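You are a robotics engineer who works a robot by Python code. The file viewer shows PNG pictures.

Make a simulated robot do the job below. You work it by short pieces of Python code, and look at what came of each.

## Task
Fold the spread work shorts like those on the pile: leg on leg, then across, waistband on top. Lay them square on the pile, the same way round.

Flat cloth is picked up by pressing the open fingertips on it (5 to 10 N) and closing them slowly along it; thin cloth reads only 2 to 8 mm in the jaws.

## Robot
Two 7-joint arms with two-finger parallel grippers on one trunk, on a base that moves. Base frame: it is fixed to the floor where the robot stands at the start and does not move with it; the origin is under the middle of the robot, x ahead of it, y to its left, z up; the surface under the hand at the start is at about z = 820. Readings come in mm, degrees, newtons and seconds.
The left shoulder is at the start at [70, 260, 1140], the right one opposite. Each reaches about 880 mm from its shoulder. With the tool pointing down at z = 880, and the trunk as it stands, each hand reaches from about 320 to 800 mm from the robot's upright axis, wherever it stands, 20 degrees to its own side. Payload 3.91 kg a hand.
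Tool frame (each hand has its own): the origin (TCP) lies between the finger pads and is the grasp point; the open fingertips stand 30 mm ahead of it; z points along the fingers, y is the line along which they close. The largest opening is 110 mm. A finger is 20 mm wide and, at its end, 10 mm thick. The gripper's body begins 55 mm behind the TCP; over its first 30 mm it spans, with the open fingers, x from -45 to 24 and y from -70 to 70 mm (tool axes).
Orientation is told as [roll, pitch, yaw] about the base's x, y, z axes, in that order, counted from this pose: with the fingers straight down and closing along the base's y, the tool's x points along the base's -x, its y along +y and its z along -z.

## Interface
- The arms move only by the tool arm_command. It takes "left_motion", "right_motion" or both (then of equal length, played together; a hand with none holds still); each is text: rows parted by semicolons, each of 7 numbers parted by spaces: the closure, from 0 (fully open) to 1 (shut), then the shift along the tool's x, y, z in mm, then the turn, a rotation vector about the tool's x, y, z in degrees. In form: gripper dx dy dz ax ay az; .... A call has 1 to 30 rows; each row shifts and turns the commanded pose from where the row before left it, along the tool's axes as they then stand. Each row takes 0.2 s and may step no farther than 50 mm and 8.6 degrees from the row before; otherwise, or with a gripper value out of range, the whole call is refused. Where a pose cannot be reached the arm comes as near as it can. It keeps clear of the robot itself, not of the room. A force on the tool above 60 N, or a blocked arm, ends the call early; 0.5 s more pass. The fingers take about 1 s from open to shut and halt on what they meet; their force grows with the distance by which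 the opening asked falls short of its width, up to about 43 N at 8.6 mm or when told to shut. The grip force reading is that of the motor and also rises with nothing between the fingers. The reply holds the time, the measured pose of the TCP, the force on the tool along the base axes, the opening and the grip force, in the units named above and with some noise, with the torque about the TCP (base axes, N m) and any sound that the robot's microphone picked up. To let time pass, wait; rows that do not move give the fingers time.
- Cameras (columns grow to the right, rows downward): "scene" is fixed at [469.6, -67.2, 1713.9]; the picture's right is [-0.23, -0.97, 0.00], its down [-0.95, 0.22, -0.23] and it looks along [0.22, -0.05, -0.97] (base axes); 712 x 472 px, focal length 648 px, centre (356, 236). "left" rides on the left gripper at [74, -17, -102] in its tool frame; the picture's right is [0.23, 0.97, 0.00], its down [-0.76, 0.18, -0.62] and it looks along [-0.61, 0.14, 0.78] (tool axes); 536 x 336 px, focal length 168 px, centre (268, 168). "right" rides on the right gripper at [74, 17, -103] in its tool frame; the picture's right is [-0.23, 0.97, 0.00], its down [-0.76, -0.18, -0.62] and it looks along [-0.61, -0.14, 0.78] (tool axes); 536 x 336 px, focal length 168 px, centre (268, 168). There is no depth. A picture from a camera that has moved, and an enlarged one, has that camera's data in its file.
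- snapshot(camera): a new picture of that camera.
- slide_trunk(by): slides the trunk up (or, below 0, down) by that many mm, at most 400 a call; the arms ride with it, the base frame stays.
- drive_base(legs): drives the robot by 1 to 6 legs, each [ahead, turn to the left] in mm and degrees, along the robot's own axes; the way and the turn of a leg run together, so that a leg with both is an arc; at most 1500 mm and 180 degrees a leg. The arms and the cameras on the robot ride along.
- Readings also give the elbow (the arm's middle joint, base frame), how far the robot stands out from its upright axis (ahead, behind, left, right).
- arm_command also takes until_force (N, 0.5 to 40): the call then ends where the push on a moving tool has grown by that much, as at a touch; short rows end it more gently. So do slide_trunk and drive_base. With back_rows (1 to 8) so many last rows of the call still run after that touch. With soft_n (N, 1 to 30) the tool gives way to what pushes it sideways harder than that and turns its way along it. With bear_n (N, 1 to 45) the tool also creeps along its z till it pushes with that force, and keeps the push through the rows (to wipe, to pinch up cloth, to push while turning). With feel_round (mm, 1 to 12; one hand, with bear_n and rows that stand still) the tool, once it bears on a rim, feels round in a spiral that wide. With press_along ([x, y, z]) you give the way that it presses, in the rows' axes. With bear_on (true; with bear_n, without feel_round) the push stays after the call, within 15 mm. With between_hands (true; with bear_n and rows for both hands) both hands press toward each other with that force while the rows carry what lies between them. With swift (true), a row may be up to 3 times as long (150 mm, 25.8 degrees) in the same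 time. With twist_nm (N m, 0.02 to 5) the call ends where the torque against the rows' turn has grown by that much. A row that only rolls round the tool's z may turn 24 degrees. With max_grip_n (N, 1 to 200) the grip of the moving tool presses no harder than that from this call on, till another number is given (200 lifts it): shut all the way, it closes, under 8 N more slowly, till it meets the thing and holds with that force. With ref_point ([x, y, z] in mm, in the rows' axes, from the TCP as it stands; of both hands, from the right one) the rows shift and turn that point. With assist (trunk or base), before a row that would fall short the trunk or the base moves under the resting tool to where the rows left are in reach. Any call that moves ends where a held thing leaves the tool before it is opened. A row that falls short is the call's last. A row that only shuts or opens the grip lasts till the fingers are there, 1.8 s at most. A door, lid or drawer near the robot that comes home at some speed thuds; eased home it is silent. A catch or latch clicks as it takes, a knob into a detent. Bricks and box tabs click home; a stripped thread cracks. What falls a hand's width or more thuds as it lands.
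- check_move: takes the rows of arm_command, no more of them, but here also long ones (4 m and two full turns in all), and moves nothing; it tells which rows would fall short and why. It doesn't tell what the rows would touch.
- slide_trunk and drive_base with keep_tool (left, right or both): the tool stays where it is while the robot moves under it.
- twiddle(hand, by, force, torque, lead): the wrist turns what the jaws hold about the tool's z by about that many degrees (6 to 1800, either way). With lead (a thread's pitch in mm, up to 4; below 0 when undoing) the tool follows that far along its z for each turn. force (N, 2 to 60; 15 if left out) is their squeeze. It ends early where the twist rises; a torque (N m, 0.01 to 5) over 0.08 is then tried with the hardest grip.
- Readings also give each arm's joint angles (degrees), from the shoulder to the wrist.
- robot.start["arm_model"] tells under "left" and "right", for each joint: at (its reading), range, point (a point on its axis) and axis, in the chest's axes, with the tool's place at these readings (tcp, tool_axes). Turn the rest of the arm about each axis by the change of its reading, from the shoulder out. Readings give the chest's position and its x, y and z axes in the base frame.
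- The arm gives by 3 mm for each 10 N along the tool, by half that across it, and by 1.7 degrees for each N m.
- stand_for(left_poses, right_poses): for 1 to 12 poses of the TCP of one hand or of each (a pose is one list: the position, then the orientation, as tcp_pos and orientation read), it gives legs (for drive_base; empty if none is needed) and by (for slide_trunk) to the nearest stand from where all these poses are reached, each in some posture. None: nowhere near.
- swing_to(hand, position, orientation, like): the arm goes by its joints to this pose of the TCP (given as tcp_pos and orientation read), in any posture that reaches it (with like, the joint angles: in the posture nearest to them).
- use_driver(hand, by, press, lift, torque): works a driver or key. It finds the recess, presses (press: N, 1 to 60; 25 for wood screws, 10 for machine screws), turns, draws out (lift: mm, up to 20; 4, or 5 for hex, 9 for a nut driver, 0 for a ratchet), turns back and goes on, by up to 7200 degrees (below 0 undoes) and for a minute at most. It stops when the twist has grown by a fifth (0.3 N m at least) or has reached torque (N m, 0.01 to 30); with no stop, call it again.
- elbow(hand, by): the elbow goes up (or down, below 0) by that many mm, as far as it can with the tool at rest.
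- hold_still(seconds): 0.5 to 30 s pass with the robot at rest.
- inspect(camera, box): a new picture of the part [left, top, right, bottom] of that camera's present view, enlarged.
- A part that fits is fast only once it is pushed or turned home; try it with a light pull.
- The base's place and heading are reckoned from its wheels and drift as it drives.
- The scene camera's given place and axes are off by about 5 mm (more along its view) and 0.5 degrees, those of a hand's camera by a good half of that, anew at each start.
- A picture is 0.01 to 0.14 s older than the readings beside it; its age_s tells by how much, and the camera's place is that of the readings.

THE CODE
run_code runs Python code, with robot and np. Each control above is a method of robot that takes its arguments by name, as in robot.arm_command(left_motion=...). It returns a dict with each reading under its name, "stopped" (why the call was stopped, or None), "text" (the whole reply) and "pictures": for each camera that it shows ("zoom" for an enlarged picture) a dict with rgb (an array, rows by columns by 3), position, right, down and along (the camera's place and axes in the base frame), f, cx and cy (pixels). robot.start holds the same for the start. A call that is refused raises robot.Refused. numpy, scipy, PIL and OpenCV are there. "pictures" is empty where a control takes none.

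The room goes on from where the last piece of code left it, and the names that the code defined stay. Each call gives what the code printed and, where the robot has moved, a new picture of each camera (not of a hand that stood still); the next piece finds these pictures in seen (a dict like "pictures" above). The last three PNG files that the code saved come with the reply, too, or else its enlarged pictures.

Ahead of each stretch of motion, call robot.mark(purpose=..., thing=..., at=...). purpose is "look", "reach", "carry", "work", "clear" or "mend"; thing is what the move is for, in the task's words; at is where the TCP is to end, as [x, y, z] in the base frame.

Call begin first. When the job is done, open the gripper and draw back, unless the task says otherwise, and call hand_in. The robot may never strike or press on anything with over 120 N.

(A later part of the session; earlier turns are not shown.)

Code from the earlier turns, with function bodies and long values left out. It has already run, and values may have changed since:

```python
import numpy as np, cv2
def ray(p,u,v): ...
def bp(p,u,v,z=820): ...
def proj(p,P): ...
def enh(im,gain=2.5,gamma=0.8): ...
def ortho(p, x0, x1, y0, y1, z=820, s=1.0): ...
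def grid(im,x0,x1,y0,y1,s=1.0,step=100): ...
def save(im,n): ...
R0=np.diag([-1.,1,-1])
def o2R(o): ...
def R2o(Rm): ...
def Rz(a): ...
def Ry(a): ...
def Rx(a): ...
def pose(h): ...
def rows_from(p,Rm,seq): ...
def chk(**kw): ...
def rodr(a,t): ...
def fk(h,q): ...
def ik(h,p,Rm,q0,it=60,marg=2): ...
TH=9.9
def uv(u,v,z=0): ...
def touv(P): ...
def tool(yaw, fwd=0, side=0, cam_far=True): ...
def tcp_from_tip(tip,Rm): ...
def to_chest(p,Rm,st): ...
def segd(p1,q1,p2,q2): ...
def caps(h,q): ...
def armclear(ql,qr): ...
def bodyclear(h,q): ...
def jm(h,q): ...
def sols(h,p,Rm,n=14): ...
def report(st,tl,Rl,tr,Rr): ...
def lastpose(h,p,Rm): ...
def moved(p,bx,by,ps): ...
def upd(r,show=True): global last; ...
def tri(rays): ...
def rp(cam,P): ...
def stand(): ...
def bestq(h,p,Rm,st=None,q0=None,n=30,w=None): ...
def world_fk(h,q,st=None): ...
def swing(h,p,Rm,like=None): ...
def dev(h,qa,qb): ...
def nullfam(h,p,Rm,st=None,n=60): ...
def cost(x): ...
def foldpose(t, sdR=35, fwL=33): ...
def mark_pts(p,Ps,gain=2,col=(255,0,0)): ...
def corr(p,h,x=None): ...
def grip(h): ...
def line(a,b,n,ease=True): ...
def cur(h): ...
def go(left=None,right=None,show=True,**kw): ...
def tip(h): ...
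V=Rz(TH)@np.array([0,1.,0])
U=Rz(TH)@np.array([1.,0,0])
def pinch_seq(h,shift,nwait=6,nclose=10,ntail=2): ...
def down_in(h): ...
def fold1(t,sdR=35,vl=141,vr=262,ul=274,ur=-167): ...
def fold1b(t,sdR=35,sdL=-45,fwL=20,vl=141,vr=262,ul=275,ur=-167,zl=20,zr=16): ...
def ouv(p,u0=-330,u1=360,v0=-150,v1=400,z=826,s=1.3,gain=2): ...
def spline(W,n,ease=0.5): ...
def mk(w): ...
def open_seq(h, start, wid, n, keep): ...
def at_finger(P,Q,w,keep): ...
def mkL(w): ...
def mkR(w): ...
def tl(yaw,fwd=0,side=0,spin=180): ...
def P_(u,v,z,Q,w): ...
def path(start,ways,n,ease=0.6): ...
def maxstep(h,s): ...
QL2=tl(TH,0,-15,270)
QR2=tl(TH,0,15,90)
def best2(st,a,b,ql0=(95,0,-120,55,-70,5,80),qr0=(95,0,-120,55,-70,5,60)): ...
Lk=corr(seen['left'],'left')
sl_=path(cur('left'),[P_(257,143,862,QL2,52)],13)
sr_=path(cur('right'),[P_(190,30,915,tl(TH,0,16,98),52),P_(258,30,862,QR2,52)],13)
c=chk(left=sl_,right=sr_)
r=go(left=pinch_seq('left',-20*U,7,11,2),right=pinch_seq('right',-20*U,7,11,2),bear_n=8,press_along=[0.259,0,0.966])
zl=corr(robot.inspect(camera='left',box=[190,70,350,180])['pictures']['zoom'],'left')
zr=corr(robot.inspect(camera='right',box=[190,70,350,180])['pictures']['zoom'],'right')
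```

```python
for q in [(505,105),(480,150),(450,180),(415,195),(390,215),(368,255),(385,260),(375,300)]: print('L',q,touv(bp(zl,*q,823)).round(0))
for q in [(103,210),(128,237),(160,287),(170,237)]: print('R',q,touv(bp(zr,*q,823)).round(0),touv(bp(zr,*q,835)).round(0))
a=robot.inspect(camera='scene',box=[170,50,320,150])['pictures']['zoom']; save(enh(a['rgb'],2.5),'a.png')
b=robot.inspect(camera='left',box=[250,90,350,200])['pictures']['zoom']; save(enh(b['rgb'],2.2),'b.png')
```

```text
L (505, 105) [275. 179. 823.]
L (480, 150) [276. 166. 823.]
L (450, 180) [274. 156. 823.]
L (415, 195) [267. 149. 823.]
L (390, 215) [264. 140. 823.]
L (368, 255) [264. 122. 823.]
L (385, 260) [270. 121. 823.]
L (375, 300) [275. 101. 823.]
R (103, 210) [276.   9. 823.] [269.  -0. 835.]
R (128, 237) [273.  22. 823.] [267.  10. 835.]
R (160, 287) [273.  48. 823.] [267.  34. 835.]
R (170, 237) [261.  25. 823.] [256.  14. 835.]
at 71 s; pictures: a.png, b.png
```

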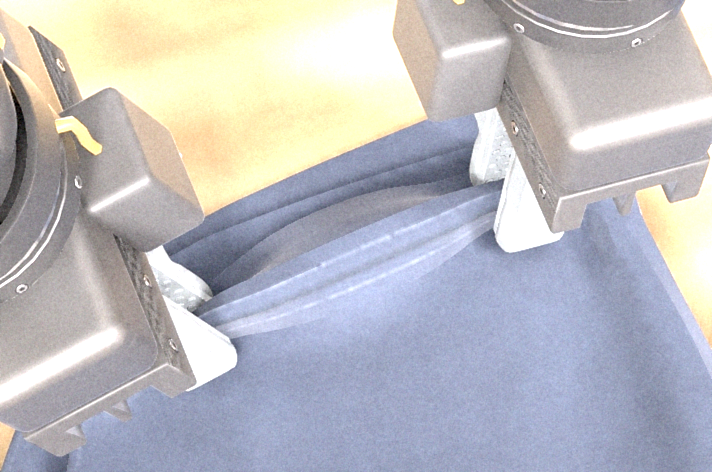

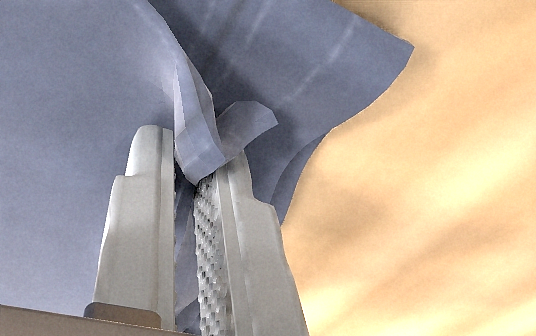

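```python
robot.mark(purpose='work',thing='fold the waistband across onto the legs',at=P_(-192,133,850,QL2,0)[1].round().tolist())
r=go(left=path(cur('left'),[P_(222,132,875,QL2,0)],6),right=path(cur('right'),[P_(223,25,875,QR2,0)],6))
zl=corr(robot.inspect(camera='left',box=[170,50,390,200])['pictures']['zoom'],'left'); save(enh(zl['rgb'],2.5),'a.png')
zr=corr(robot.inspect(camera='right',box=[150,50,370,200])['pictures']['zoom'],'right'); save(enh(zr['rgb'],3),'b.png')
a=robot.inspect(camera='scene',box=[150,40,330,160])['pictures']['zoom']; save(enh(a['rgb'],2.5),'c.png')
```

```text
stopped: None
left [871.2, 54.0, 900.2] [-0.7, -15.0, -79.9] F [0.0, -0.5, 0.2] w 9.0 42.1 q [98.3, 5.6, -104.6, 64.7, -67.0, 20.0, 68.2]
right [893.8, -66.8, 900.9] [0.2, -15.0, 99.9] F [0.3, 2.0, 0.1] w 9.9 39.7 q [97.0, 9.8, -102.4, 60.4, -72.3, 21.9, 48.8]
base [253.9, -31.8, 5.1] chest [252.1, -33.3, 1138.5] t 72.3
["left joints allow a turn about the tool's z of: [270.0, -110.0]", "right joints allow a turn about the tool's z of: [130.0, -250.0]"]
at 72 s; pictures: scene, right, left, a.png, b.png, c.png
```

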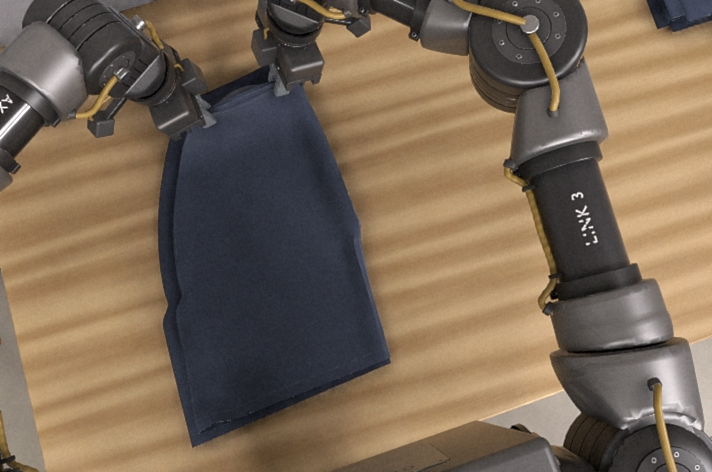

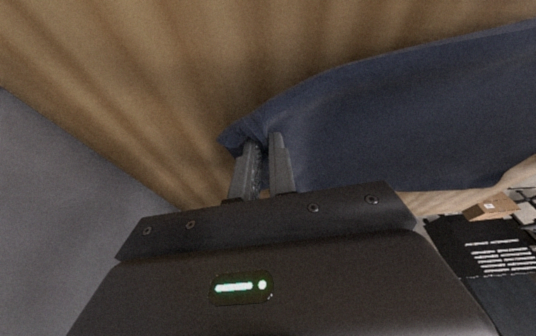

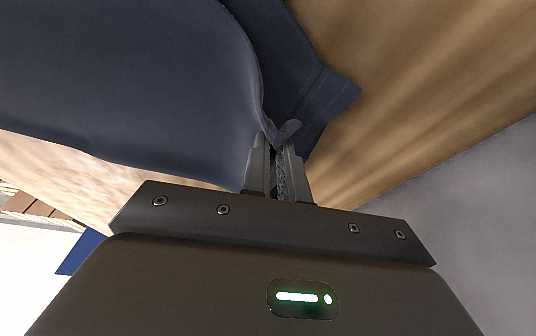

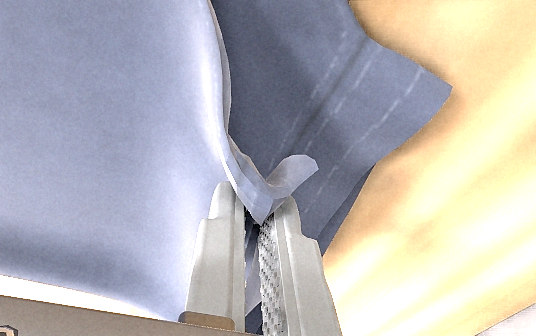

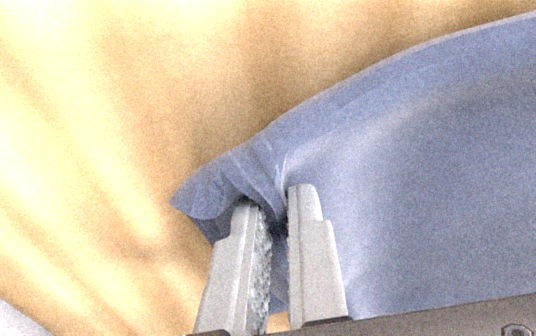

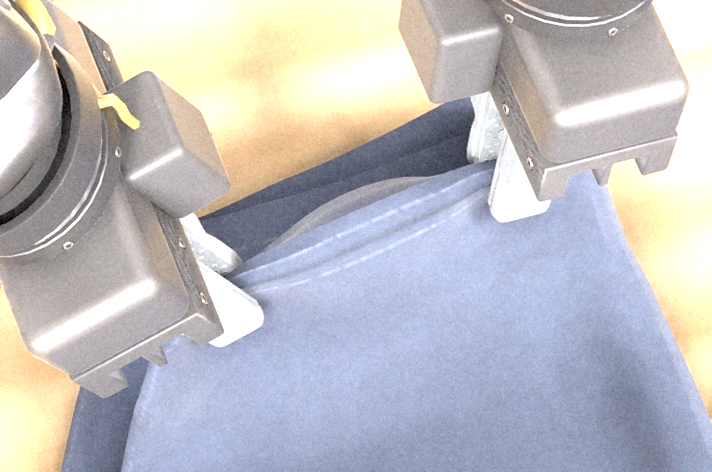

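```python
def curve_tri(pa,A,pb,Bq,off=np.zeros(3)):
    Bq=np.array(Bq,float); t=np.linspace(0,len(Bq)-1,80); Bs=np.c_[np.interp(t,np.arange(len(Bq)),Bq[:,0]),np.interp(t,np.arange(len(Bq)),Bq[:,1])]
    for q in A:
        best=None
        for b in Bs:
            o,d=ray(pb,*b); X,e=tri([ray(pa,*q),(o+off,d)])
            if best is None or e[0]<best[1]: best=(X,e[0])
        print(q,touv(best[0]).round(0),best[1])
# scene offset: where the scene sees the fingertips against where the arms say they are
for h in ('left','right'):
    p,Q=pose(h); print(h,[proj(a,p+Q@np.array([x,y,30])).round(0).tolist() for x in (-10,10) for y in (-14.5,14.5)])
for zz in (822,828,836,845): print(zz,[touv(bp(zl,*q,zz)).round(0)[:2].tolist() for q in [(452,88),(376,163),(350,205),(328,255),(368,40)]])
for zz in (822,836,850): print('scene',zz,[touv(bp(a,*q,zz)).round(0)[:2].tolist() for q in [(202,216),(290,180),(370,145),(420,118),(468,98)]])
```

```text
left [[283.0, 326.0], [255.0, 256.0], [234.0, 351.0], [207.0, 282.0]]
right [[484.0, 162.0], [513.0, 231.0], [536.0, 149.0], [565.0, 218.0]]
822 [[291.0, 174.0], [280.0, 132.0], [280.0, 102.0], [286.0, 58.0], [250.0, 182.0]]
828 [[287.0, 176.0], [277.0, 136.0], [277.0, 107.0], [283.0, 65.0], [248.0, 184.0]]
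836 [[283.0, 179.0], [273.0, 141.0], [273.0, 114.0], [279.0, 74.0], [245.0, 187.0]]
845 [[278.0, 183.0], [268.0, 147.0], [269.0, 122.0], [274.0, 84.0], [243.0, 190.0]]
scene 822 [[285.0, 137.0], [286.0, 102.0], [288.0, 68.0], [291.0, 47.0], [292.0, 27.0]]
scene 836 [[278.0, 137.0], [279.0, 101.0], [280.0, 69.0], [283.0, 48.0], [284.0, 28.0]]
scene 850 [[270.0, 136.0], [271.0, 101.0], [273.0, 69.0], [276.0, 48.0], [276.0, 29.0]]
at 72 s; pictures: none, as the robot has not moved
```

```python
robot.mark(purpose='mend',thing='outer waist corner of the shorts, all layers',at=P_(262,158,850,R0,80)[1].round().tolist())
QD=tl(TH+30,0,0,270)
s=path(cur('left'),[P_(233,139,836,tl(TH,0,-10,270),0)],5)
s+=open_seq('left',s[-1],60,4,-U)
s+=path(s[-1],[P_(262,146,866,tl(TH+8,0,-8,270),74),P_(266,160,866,QD,84)],8)
c=chk(left=s); print(maxstep('left',s),c)
if c.startswith('every'):
    r=go(left=s); print(tip('left'))
    zl=corr(robot.inspect(camera='left',box=[170,70,390,210])['pictures']['zoom'],'left'); save(enh(zl['rgb'],2.5),'a.png')
    a=robot.inspect(camera='scene',box=[140,40,320,160])['pictures']['zoom']; save(enh(a['rgb'],2.5),'c.png')
```

```text
(np.float64(13.6), np.float64(5.7)) every row is in reach
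stopped: None
left [911.8, 82.0, 895.4] [0.3, 0.1, -50.0] F [0.0, 0.1, 0.5] w 84.6 0.0 q [99.5, -13.9, -132.0, 32.7, -71.5, 41.4, 85.2]
right [894.0, -66.9, 900.3] [0.2, -15.0, 99.9] F [0.1, 1.2, 0.2] w 9.9 39.9 q [96.9, 9.8, -102.5, 60.4, -72.2, 21.8, 48.8]
base [253.9, -31.8, 5.1] chest [252.2, -33.3, 1139.0] t 76.7
["left joints allow a turn about the tool's z of: [280.0, -100.0]"]
[266.5 160.7 865.4]
at 77 s; pictures: scene, left, a.png, c.png
```

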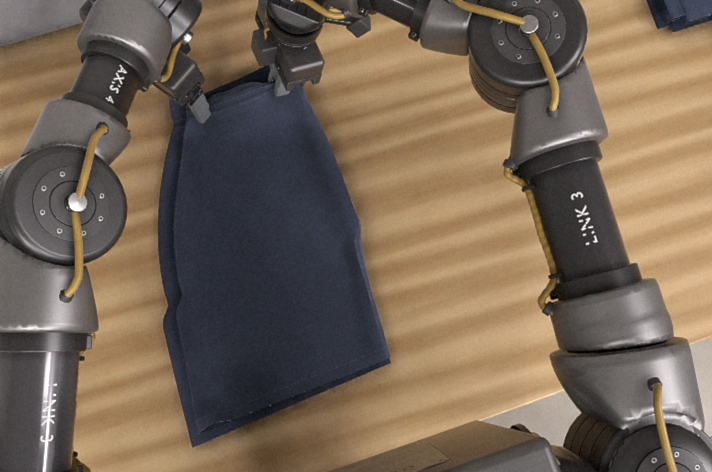

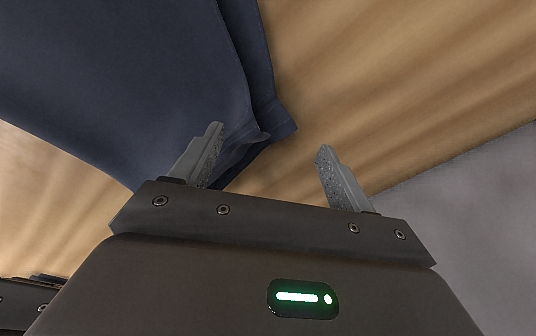

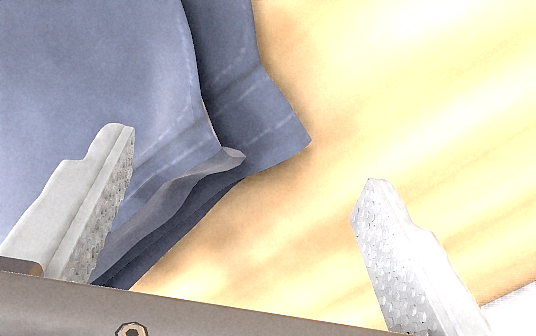

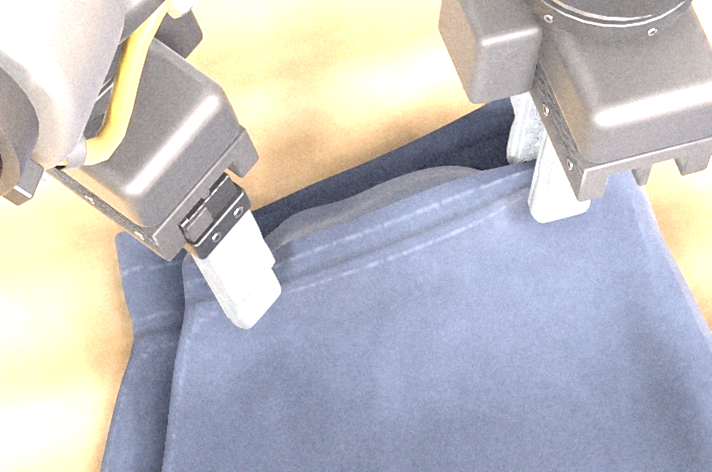

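```python
off=-6*V-2*U
def sray(p,u,v): o,d=ray(p,u,v); return o+off,d
for n,q1,q2 in [('Lcorner',(311,145),(117,235)),('Rcorner',(245,157),(185,252)),('Lband',(259,63),(133,333))]:
    X,e=tri([ray(zl,*q1),sray(a,*q2)]); print(n,touv(X).round(1),e)
for q in [(205,110),(190,40),(222,148)]: print('Redge',touv(bp(zl,*q,833)).round())
for q in [(240,180),(190,225),(132,288)]: print('Ledge',touv(bp(zl,*q,824)).round())
```

```text
Lcorner [287.1 176.  834.4] [0.3, 0.3]
Rcorner [267.9 154.4 839.9] [0.2, 0.2]
Lband [247.3 184.  834.3] [1.0, 1.0]
Redge [244. 156. 833.]
Redge [223. 173. 833.]
Redge [260. 148. 833.]
Ledge [280. 138. 824.]
Ledge [280. 100. 824.]
Ledge [284.  39. 824.]
at 77 s; pictures: none, as the robot has not moved
```

```python
D30=Rz(TH+30)@np.array([1.,0,0])
def nearpin(z,w,tilt): return at_finger(uv(226,135,z),tl(TH+30,-tilt,0,270),w,-D30)
s1=path(cur('left'),[nearpin(831,86,1.7)],5)
s2=[nearpin(831,86,1.7)]*6+[nearpin(831,w,t) for w,t in zip(np.linspace(86,10,14)[1:],np.linspace(1.7,6,14)[1:])]
s2+=[(1.0,)+s2[-1][1:]]*3
c=chk(left=s1+s2); print(c)
if c.startswith('every'):
    r=go(left=s1,show=False); print(tip('left'),r['left_wrist_force'])
    r=go(left=s2,bear_n=8); print(tip('left'),r['left_wrist_torque'])
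    zl=corr(robot.inspect(camera='left',box=[200,70,360,200])['pictures']['zoom'],'left'); save(enh(zl['rgb'],2.5),'a.png')
    a=robot.inspect(camera='scene',box=[140,40,320,160])['pictures']['zoom']; save(enh(a['rgb'],2.5),'c.png')
```

```text
every row is in reach
[263.3 156.  830.2] [-0.2, -0.1, 0.1]
stopped: None
left [882.3, 54.2, 853.5] [-6.0, -0.4, -50.0] F [1.7, -0.6, 7.7] w 7.1 27.6 q [94.8, -11.9, -122.2, 35.8, -73.2, 35.4, 85.9]
right [893.6, -67.0, 900.4] [0.2, -15.0, 99.9] F [0.3, 2.4, -0.4] w 9.9 39.6 q [96.9, 9.7, -102.5, 60.4, -72.2, 21.8, 48.8]
base [253.9, -31.8, 5.1] chest [251.7, -33.6, 1139.1] t 83.9
["left joints allow a turn about the tool's z of: [290.0, -100.0]"]
[229.9 136.5 823.7] [-0.11, -0.05, 0.01]
at 84 s; pictures: scene, left, a.png, c.png
```

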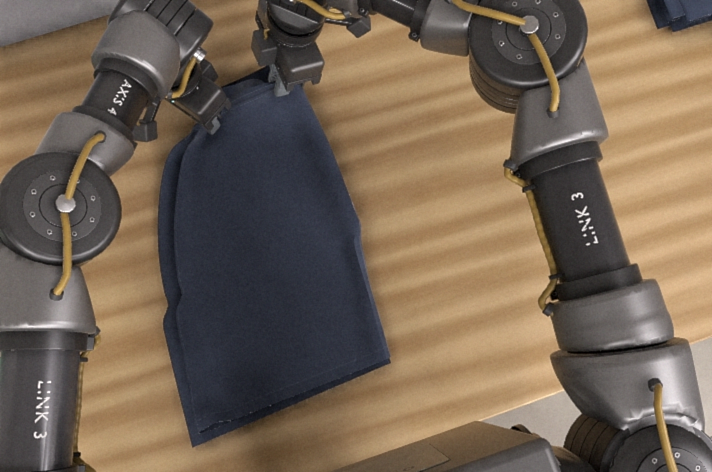

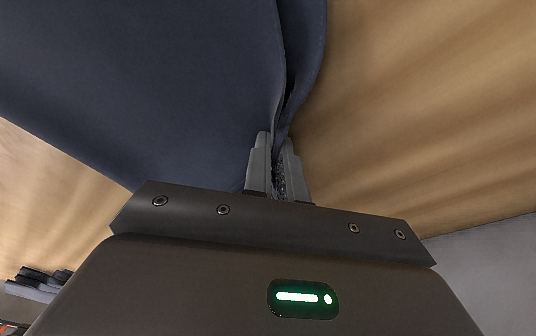

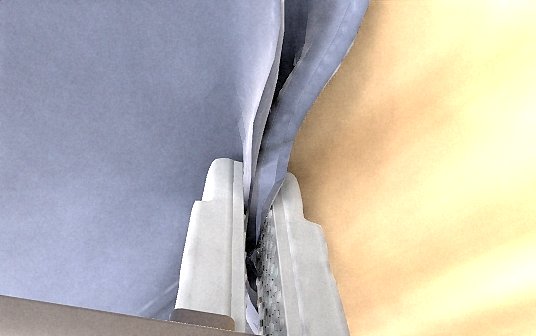

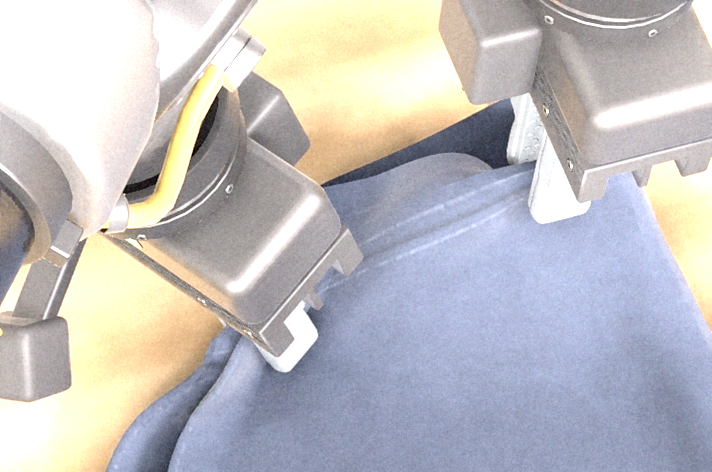

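```python
robot.mark(purpose='work',thing='fold the waistband across onto the legs',at=P_(-188,136,850,QL2,0)[1].round().tolist())
QLt=tl(TH+5,8,-20,270); QRt=tl(TH,8,15,90)
sl_=path(cur('left'),[P_(220,135,872,tl(TH+22,-2,-8,270),0),P_(185,131,925,tl(TH+12,3,-15,270),0),P_(140,127,965,QLt,0)],14)
sr_=path(cur('right'),[P_(217,25,882,QR2,0),P_(186,21,927,tl(TH,3,15,90),0),P_(142,17,965,QRt,0)],14)
c=chk(left=sl_,right=sr_); print(maxstep('left',sl_),c)
if c.startswith('every'):
    r=go(left=sl_,right=sr_); print(tip('left'),tip('right'))
    a=robot.inspect(camera='scene',box=[110,40,470,470])['pictures']['zoom']; save(enh(a['rgb'],2),'a.png')
```

```text
(np.float64(17.2), np.float64(3.2)) every row is in reach
stopped: None
left [786.2, 36.5, 989.6] [7.7, -20.0, -74.9] F [0.0, 0.0, -0.2] w 6.8 26.2 q [109.0, 15.7, -98.8, 102.0, -63.8, 6.4, 101.4]
right [811.8, -89.1, 993.8] [-7.9, -14.8, 99.9] F [0.2, 1.4, 0.2] w 9.9 39.8 q [108.5, 23.8, -97.8, 99.3, -70.0, 13.6, 75.2]
base [253.9, -31.8, 5.1] chest [252.3, -33.1, 1139.2] t 87.2
["left joints allow a turn about the tool's z of: [290.0, -70.0]", "right joints allow a turn about the tool's z of: [100.0, -260.0]"]
[139.7 127.6 961.7] [142.6  16.8 965.1]
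at 88 s; pictures: scene, right, left, a.png
```

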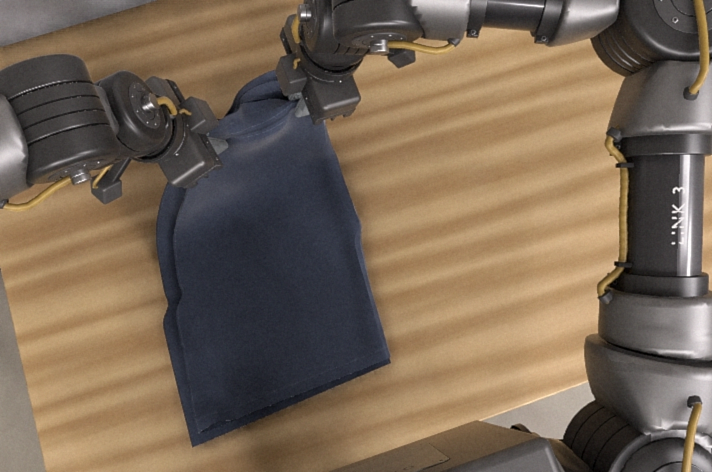

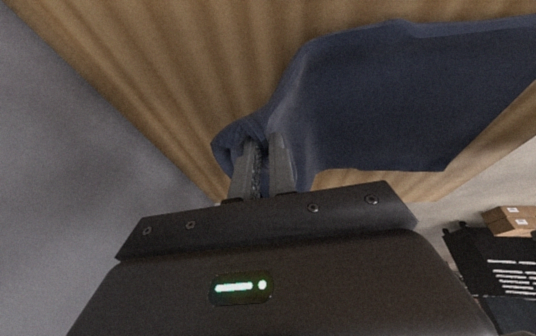

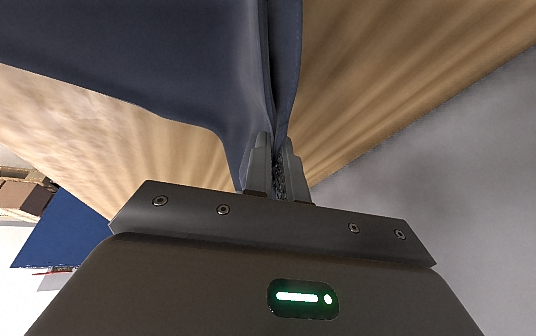

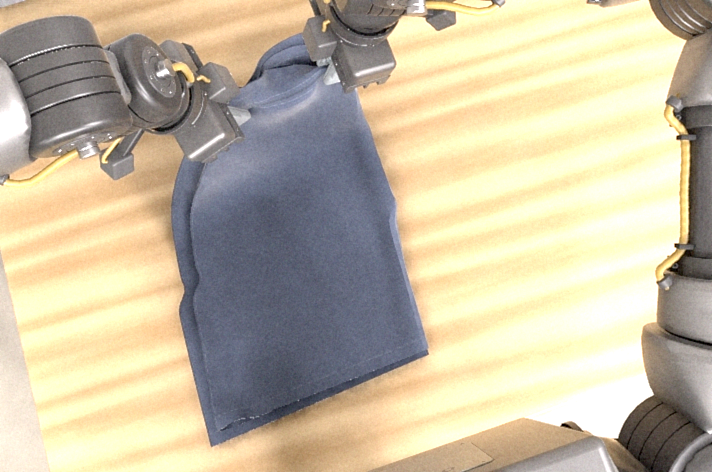

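```python
r=upd(robot.drive_base(legs=[[-220,0]])); print(tip('left'),tip('right'))
a=robot.inspect(camera='scene',box=[110,100,470,470])['pictures']['zoom']; save(ouv(a,z=830),'a.png')
QLe=tl(TH-28,40,0,270); QRe=tl(TH,30,15,90)
sl_=path(cur('left'),[P_(-122,141,925,tl(TH-10,22,-14,270),0),P_(-160,138,882,tl(TH-22,34,-5,270),0),P_(-178,137,856,QLe,0)],14)
sr_=path(cur('right'),[P_(-120,30,925,tl(TH,18,15,90),0),P_(-158,27,882,tl(TH,27,15,90),0),P_(-176,26,856,QRe,0)],14)
print(maxstep('left',sl_),chk(left=sl_,right=sr_))
```

```text
stopped: None
left [569.1, 16.4, 989.9] [7.7, -20.0, -75.0] F [-0.2, 0.1, -0.3] w 6.8 26.5 q [108.9, 15.7, -98.8, 101.9, -63.8, 6.4, 101.4]
right [594.3, -108.8, 994.4] [-8.0, -14.8, 99.9] F [0.2, 1.1, 0.5] w 9.9 40.4 q [108.5, 23.8, -97.8, 99.3, -70.0, 13.6, 75.2]
base [34.3, -49.7, 4.8] chest [34.7, -52.3, 1139.3] t 90.2
[-77.6 145.1 962. ] [-75.   34.8 965.7]
(np.float64(15.3), np.float64(4.4)) every row is in reach
at 92 s; pictures: scene, right, left, a.png
```

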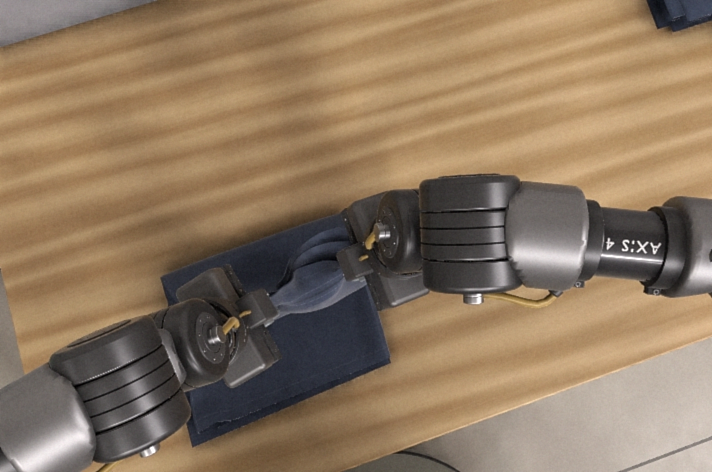

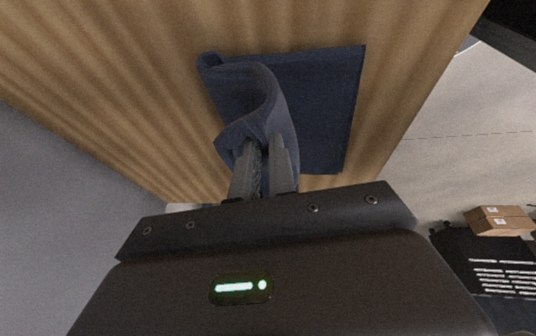

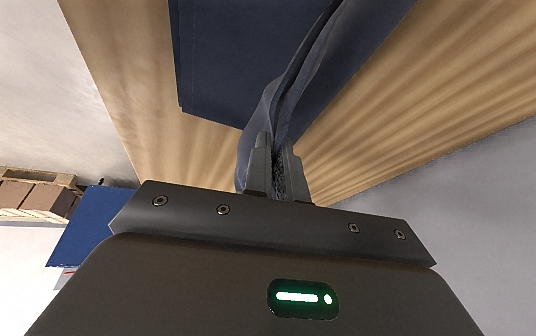

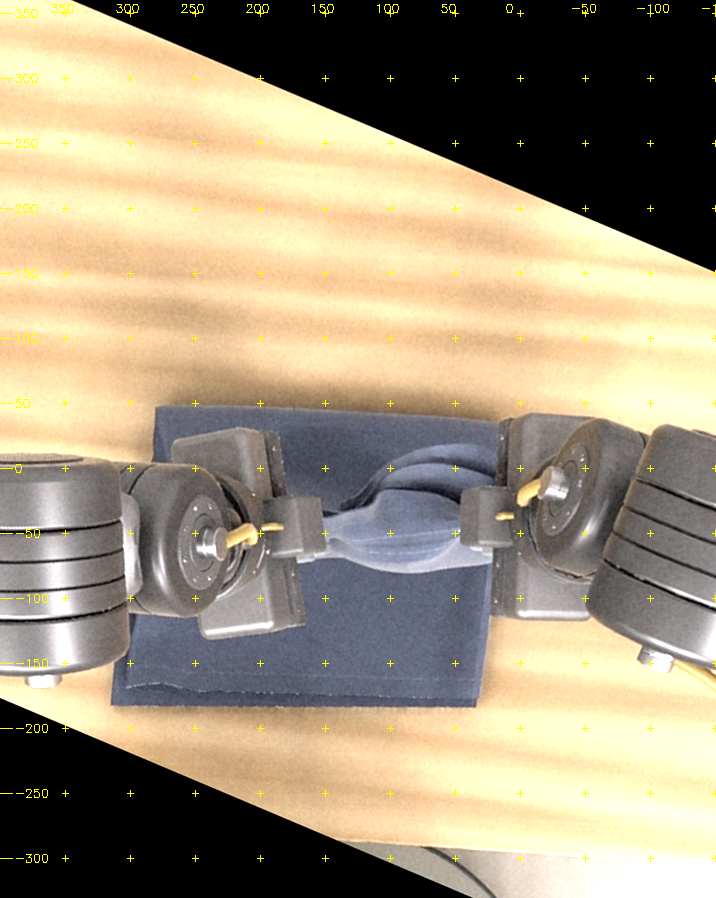

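```python
r=go(left=sl_,right=sr_); print(tip('left'),tip('right'))
a=robot.inspect(camera='scene',box=[110,180,470,472])['pictures']['zoom']; save(ouv(a,u1=120,u0=-330,v0=-100,v1=400,s=1.8,z=832),'a.png')
zl=corr(robot.inspect(camera='left',box=[150,40,390,200])['pictures']['zoom'],'left'); save(enh(zl['rgb'],2.5),'b.png')
zr=corr(robot.inspect(camera='right',box=[150,40,390,200])['pictures']['zoom'],'right'); save(enh(zr['rgb'],3),'c.png')
```

```text
stopped: None
left [460.8, -11.3, 878.4] [40.1, 0.0, -108.1] F [-0.1, 0.4, -0.2] w 6.8 26.3 q [108.5, -10.4, -121.2, 132.3, -71.6, -43.9, 121.0]
right [486.7, -135.7, 880.9] [-29.7, -15.0, 100.0] F [0.0, 0.8, 1.0] w 9.9 39.1 q [98.3, 24.7, -108.3, 138.8, -69.3, -38.6, 108.8]
base [34.5, -49.7, 4.8] chest [36.0, -52.4, 1140.2] t 95.0
["left joints allow a turn about the tool's z of: [290.0, -50.0]", "right joints allow a turn about the tool's z of: [60.0, -280.0]"]
[-176.9  137.2  855.5] [-175.    26.   855.7]
at 95 s; pictures: scene, right, left, a.png, b.png, c.png
```

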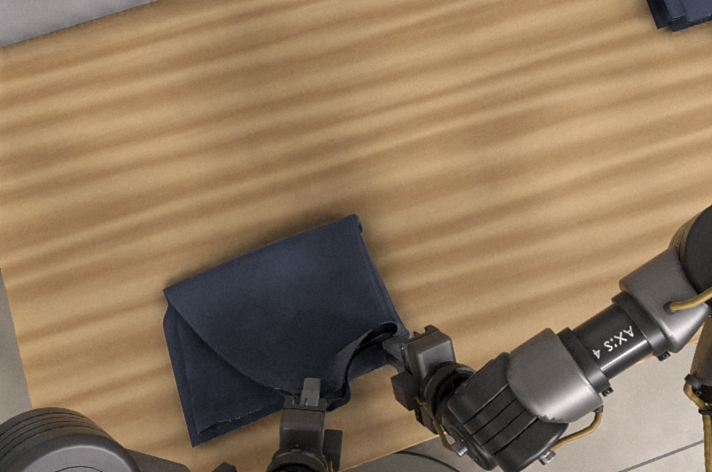

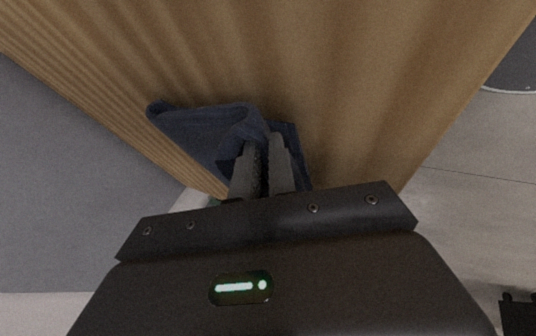

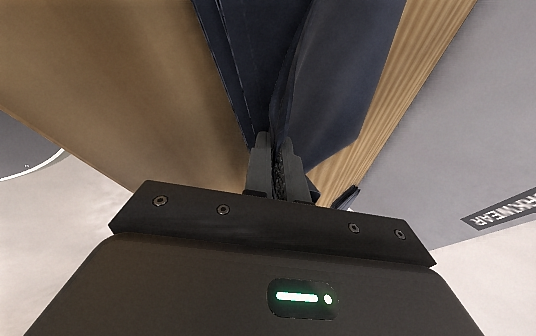

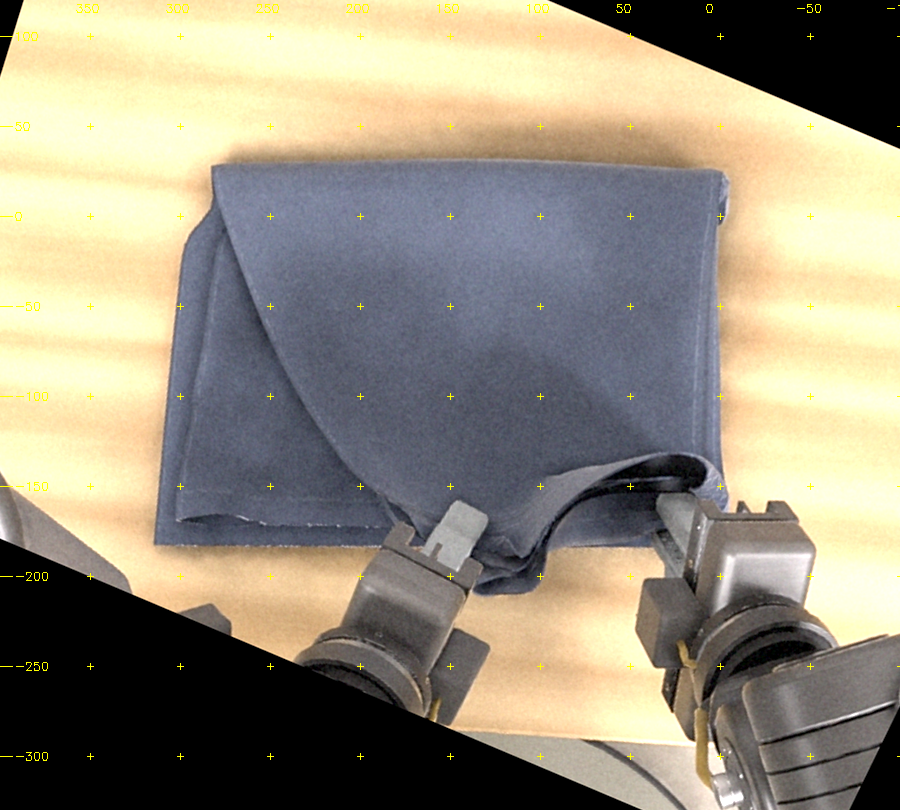

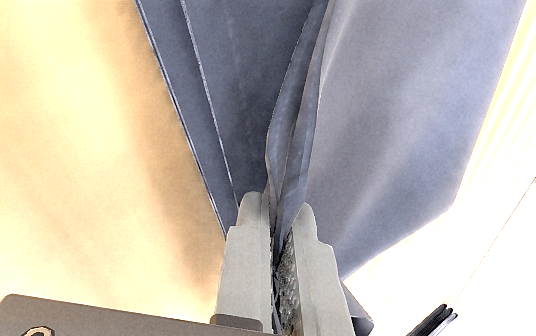

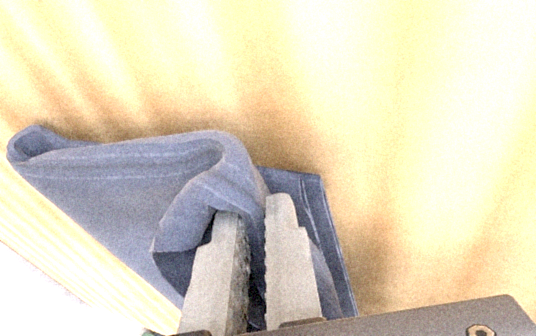

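```python
sl_=path(cur('left'),[P_(-188,138,850,QLe,0)],4); sl_+=[sl_[-1]]*10
sr_=path(cur('right'),[P_(-188,26,856,QRe,0)],4)
sr_+=open_seq('right',sr_[-1],40,4,U)
sr_+=path(sr_[-1],[P_(-222,18,885,QRe,44),P_(-215,15,915,tl(TH,20,15,90),50)],6)
c=chk(left=sl_,right=sr_); print(maxstep('right',sr_),c)
if c.startswith('every'):
    robot.mark(purpose='clear',thing='waistband, laid on the legs',at=sr_[-1][1].round().tolist())
    r=go(left=sl_,right=sr_); print(tip('left'),tip('right'))
    a=robot.inspect(camera='scene',box=[110,180,470,472])['pictures']['zoom']; save(ouv(a,u1=120,u0=-330,v0=-100,v1=400,s=1.8,z=832),'a.png')
    zr=corr(robot.inspect(camera='right',box=[130,40,370,200])['pictures']['zoom'],'right'); save(enh(zr['rgb'],3),'c.png')
```

```text
(np.float64(18.1), np.float64(3.9)) right hand would fall short: row 9, 10, 11 (row 9: joint 3, 4 at its end (1 is at the shoulder); short by 4.0 mm and 0.0 degrees; another posture of the arm reaches the last pose; with assist the robot looks for a place from which the rows are in reach)
at 95 s; pictures: scene
```

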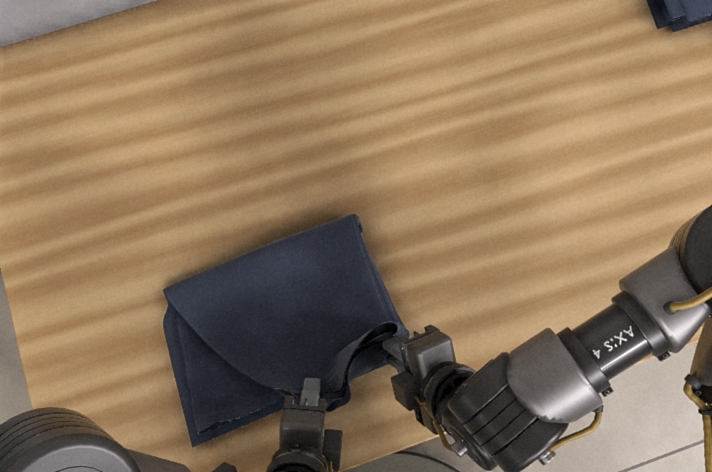

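```python
sr_=path(cur('right'),[P_(-188,26,856,tl(TH,27,15,90),0)],4)
sr_+=open_seq('right',sr_[-1],40,4,U)
sr_+=path(sr_[-1],[P_(-220,20,878,tl(TH,14,15,90),44),P_(-215,18,912,tl(TH,5,15,90),50)],6)
c=chk(left=sl_,right=sr_); print(maxstep('right',sr_),c)
if c.startswith('every'):
    robot.mark(purpose='clear',thing='waistband, laid on the legs',at=sr_[-1][1].round().tolist())
    r=go(left=sl_,right=sr_); print(tip('left'),tip('right'))
    a=robot.inspect(camera='scene',box=[110,180,470,472])['pictures']['zoom']; save(ouv(a,u1=120,u0=-330,v0=-100,v1=400,s=1.8,z=832),'a.png')
    zr=corr(robot.inspect(camera='right',box=[130,40,370,200])['pictures']['zoom'],'right'); save(enh(zr['rgb'],3),'c.png')
```

```text
(np.float64(15.0), np.float64(5.1)) every row is in reach
stopped: None
left [449.7, -12.7, 873.3] [39.9, 0.0, -108.1] F [0.0, 0.0, -0.3] w 6.8 25.7 q [108.7, -13.2, -122.0, 133.7, -73.3, -44.3, 126.1]
right [460.4, -149.7, 940.3] [-5.2, -15.3, 99.7] F [0.4, 0.9, 0.5] w 52.7 0.1 q [109.2, 32.0, -103.3, 132.3, -62.2, 3.3, 97.1]
base [34.4, -49.7, 4.8] chest [36.1, -52.3, 1138.8] t 98.6
["left joints allow a turn about the tool's z of: [290.0, -40.0]", "right joints allow a turn about the tool's z of: [70.0, -270.0]"]
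[-188.1  137.7  850.3] [-215.4   17.8  911.5]
at 99 s; pictures: scene, right, left, a.png, c.png
```

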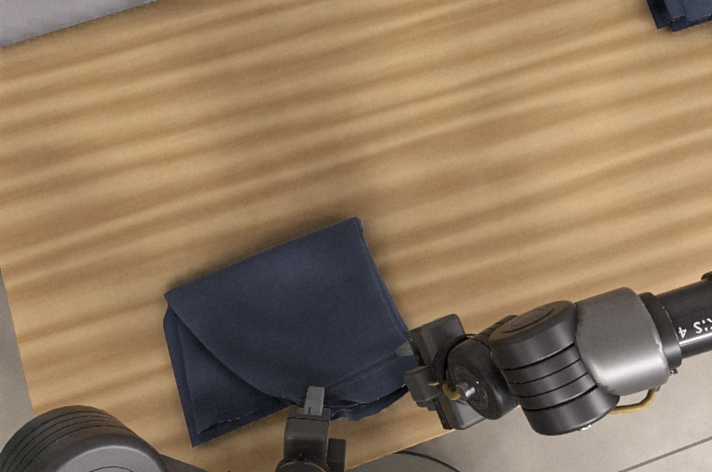

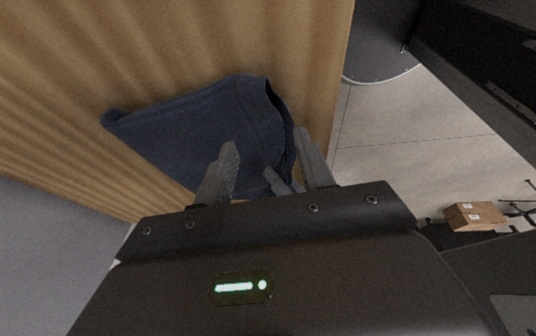

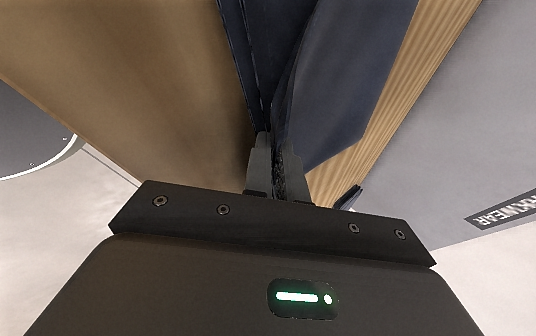

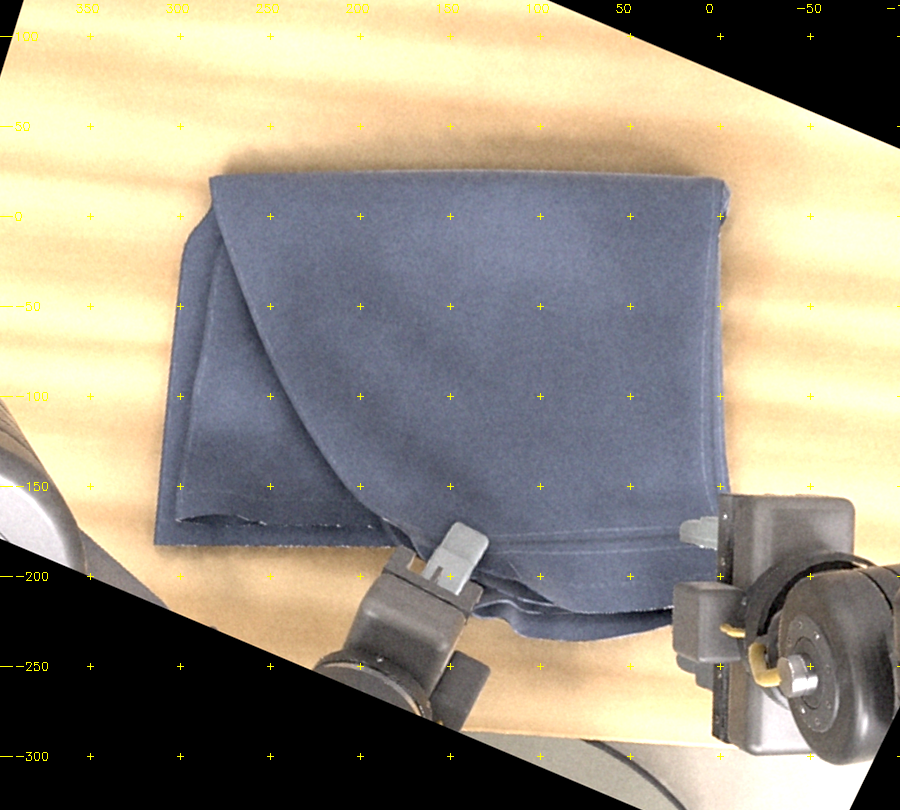

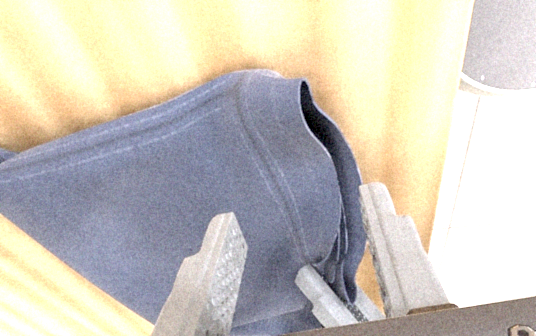

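```python
Dm=Rz(TH-28)@np.array([1.,0,0])
s=open_seq('left',cur('left'),55,4,-Dm)
s+=path(s[-1],[at_finger(uv(-228,160,842),tl(TH-28,32,0,270),60,-Dm),at_finger(uv(-268,182,842),tl(TH-28,18,-5,270),66,-Dm),P_(-235,200,915,tl(TH-15,8,-8,270),70)],13)
c=chk(left=s); print(maxstep('left',s),c)
if c.startswith('every'):
    robot.mark(purpose='clear',thing='waistband, laid on the legs',at=s[-1][1].round().tolist())
    r=go(left=s); print(tip('left'),tip('right'))
    a=robot.inspect(camera='scene',box=[110,180,470,472])['pictures']['zoom']; save(ouv(a,u1=120,u0=-330,v0=-100,v1=400,s=1.8,z=832),'a.png')
    zl=corr(robot.inspect(camera='left',box=[200,0,536,210])['pictures']['zoom'],'left'); save(enh(zl['rgb'],2.5),'b.png')
    zr=corr(robot.inspect(camera='right',box=[80,40,340,200])['pictures']['zoom'],'right'); save(enh(zr['rgb'],3),'c.png')
```

```text
(np.float64(15.1), np.float64(4.7)) every row is in reach
stopped: None
left [407.3, 39.3, 944.0] [8.2, -7.9, -95.3] F [-0.2, 0.0, 0.1] w 70.4 0.0 q [116.3, 11.8, -106.3, 134.1, -60.2, 0.9, 112.1]
right [460.4, -149.5, 940.3] [-5.2, -15.3, 99.7] F [0.4, 1.2, 0.4] w 49.9 0.0 q [109.2, 32.0, -103.2, 132.3, -62.2, 3.4, 97.1]
base [34.5, -49.7, 4.8] chest [36.0, -52.0, 1138.6] t 102.9
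["left joints allow a turn about the tool's z of: [280.0, -60.0]"]
[-234.9  200.2  914.6] [-215.4   18.   911.5]
at 103 s; pictures: scene, right, left, a.png, b.png, c.png
```

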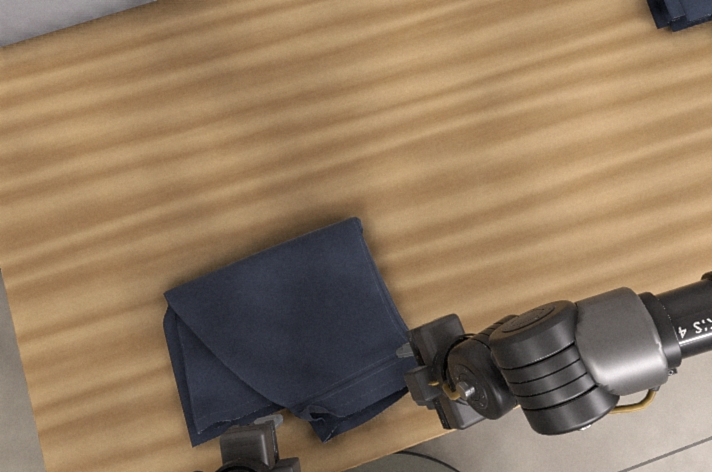

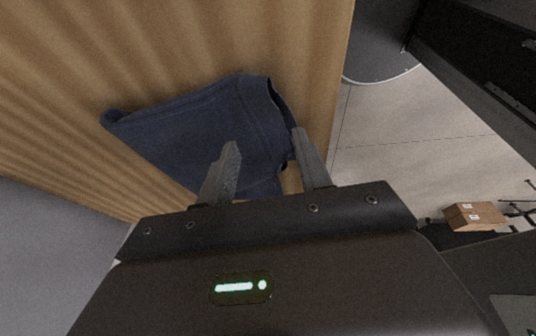

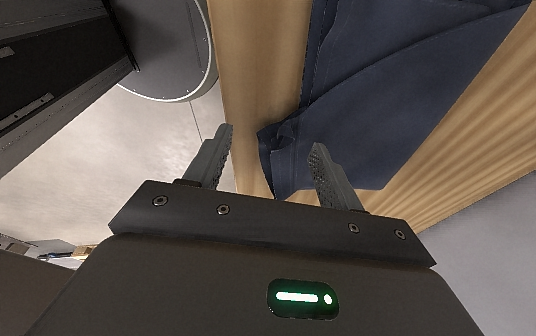

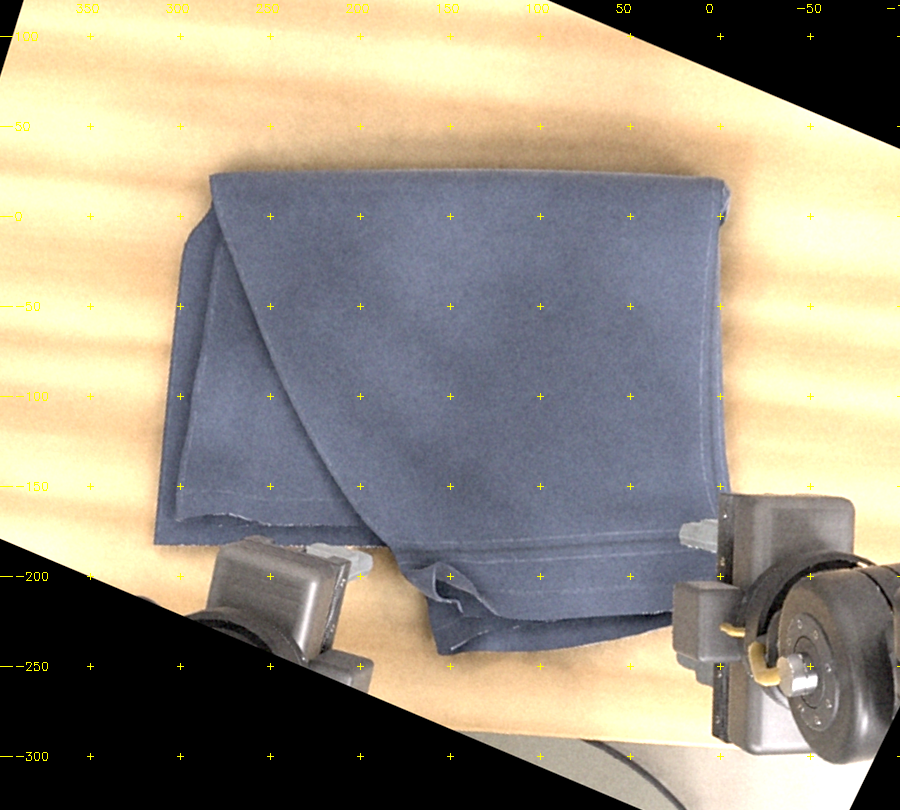

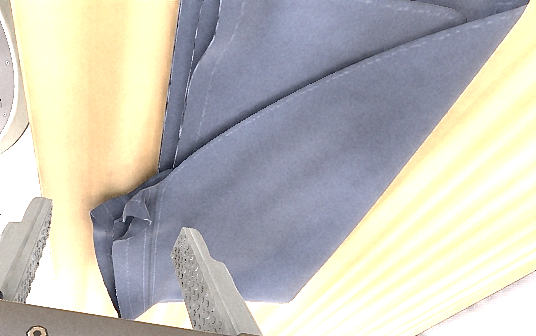

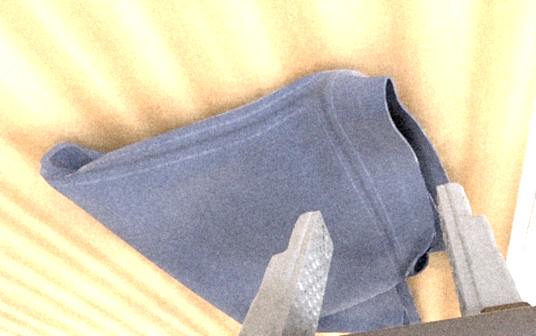

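```python
b=corr(robot.inspect(camera='left',box=[240,95,330,165])['pictures']['zoom'],'left'); save(enh(b['rgb'],2.6),'a.png')
c=robot.inspect(camera='scene',box=[270,375,370,455])['pictures']['zoom']; save(enh(c['rgb'],3),'b.png')
d=corr(robot.inspect(camera='right',box=[85,85,175,150])['pictures']['zoom'],'right'); save(enh(d['rgb'],3),'c.png')
Sx=robot.snapshot(camera='scene')['pictures']['scene']; Lk=corr(robot.snapshot(camera='left')['pictures']['left'],'left')
print('hem corners by left cam',touv(bp(zl,160,172,822)).round(),touv(bp(zl,180,0,822)).round())
X,e=tri([sray(Sx,165,293),ray(zl,528,4)]); print('fold left end',touv(X).round(1),e)
X,e=tri([sray(Sx,358,217),ray(zr,41,165),ray(zl,291,301)]); print('fold right end',touv(X).round(1),e)
X,e=tri([sray(Sx,322,442),ray(zl,90,211)]); print('waist corner',touv(X).round(1),e)
```

```text
hem corners by left cam [-187.  179.  822.] [-188.  283.  822.]
fold left end [ 20.6 275.6 832.5] [0.3, 0.3]
fold right end [ 10.6  -7.8 844. ] [3.3, 5.0, 3.0]
waist corner [-246.2  151.3  829.7] [2.6, 2.6]
at 103 s; pictures: a.png, b.png, c.png
```

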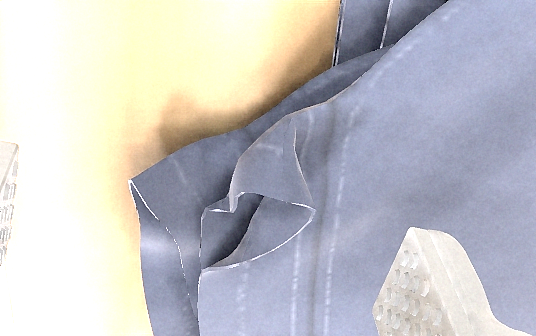

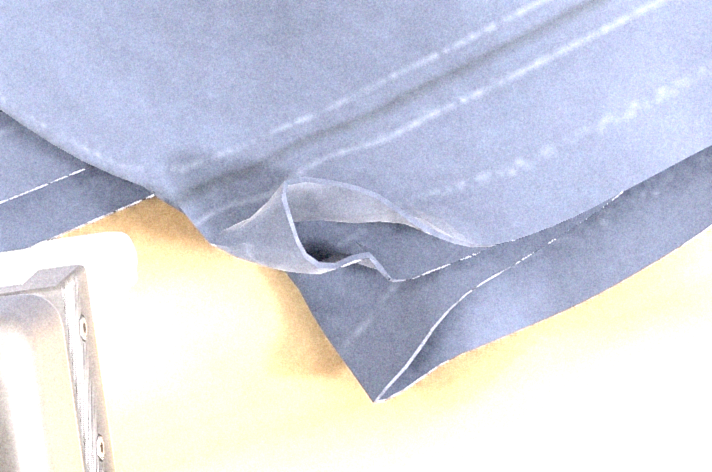

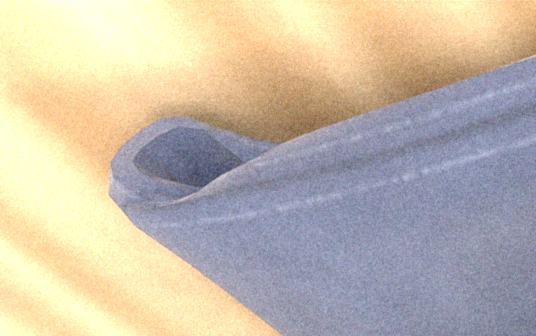

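```python
X,e=tri([sray(c,288,181),ray(b,313,210)]); print('curl apex',touv(X).round(1),e)
X,e=tri([sray(c,395,279),ray(b,203,210)]); print('curl low',touv(X).round(1),e)
X,e=tri([sray(c,480,246),ray(b,203,270)]); print('curl root',touv(X).round(1),e)
X,e=tri([sray(c,376,401),ray(b,130,181)]); print('lower corner',touv(X).round(1),e)
X,e=tri([sray(c,215,244),ray(b,292,113)]); print('band side',touv(X).round(1),e)
```

```text
curl apex [-195.9  148.7  847.8] [1.6, 1.6]
curl low [-225.1  136.3  828.2] [2.0, 2.0]
curl root [-225.8  116.   833.7] [2.1, 2.1]
lower corner [-247.3  150.1  829.3] [1.8, 1.8]
band side [-201.2  170.2  831.2] [0.8, 0.8]
at 103 s; pictures: none, as the robot has not moved
```

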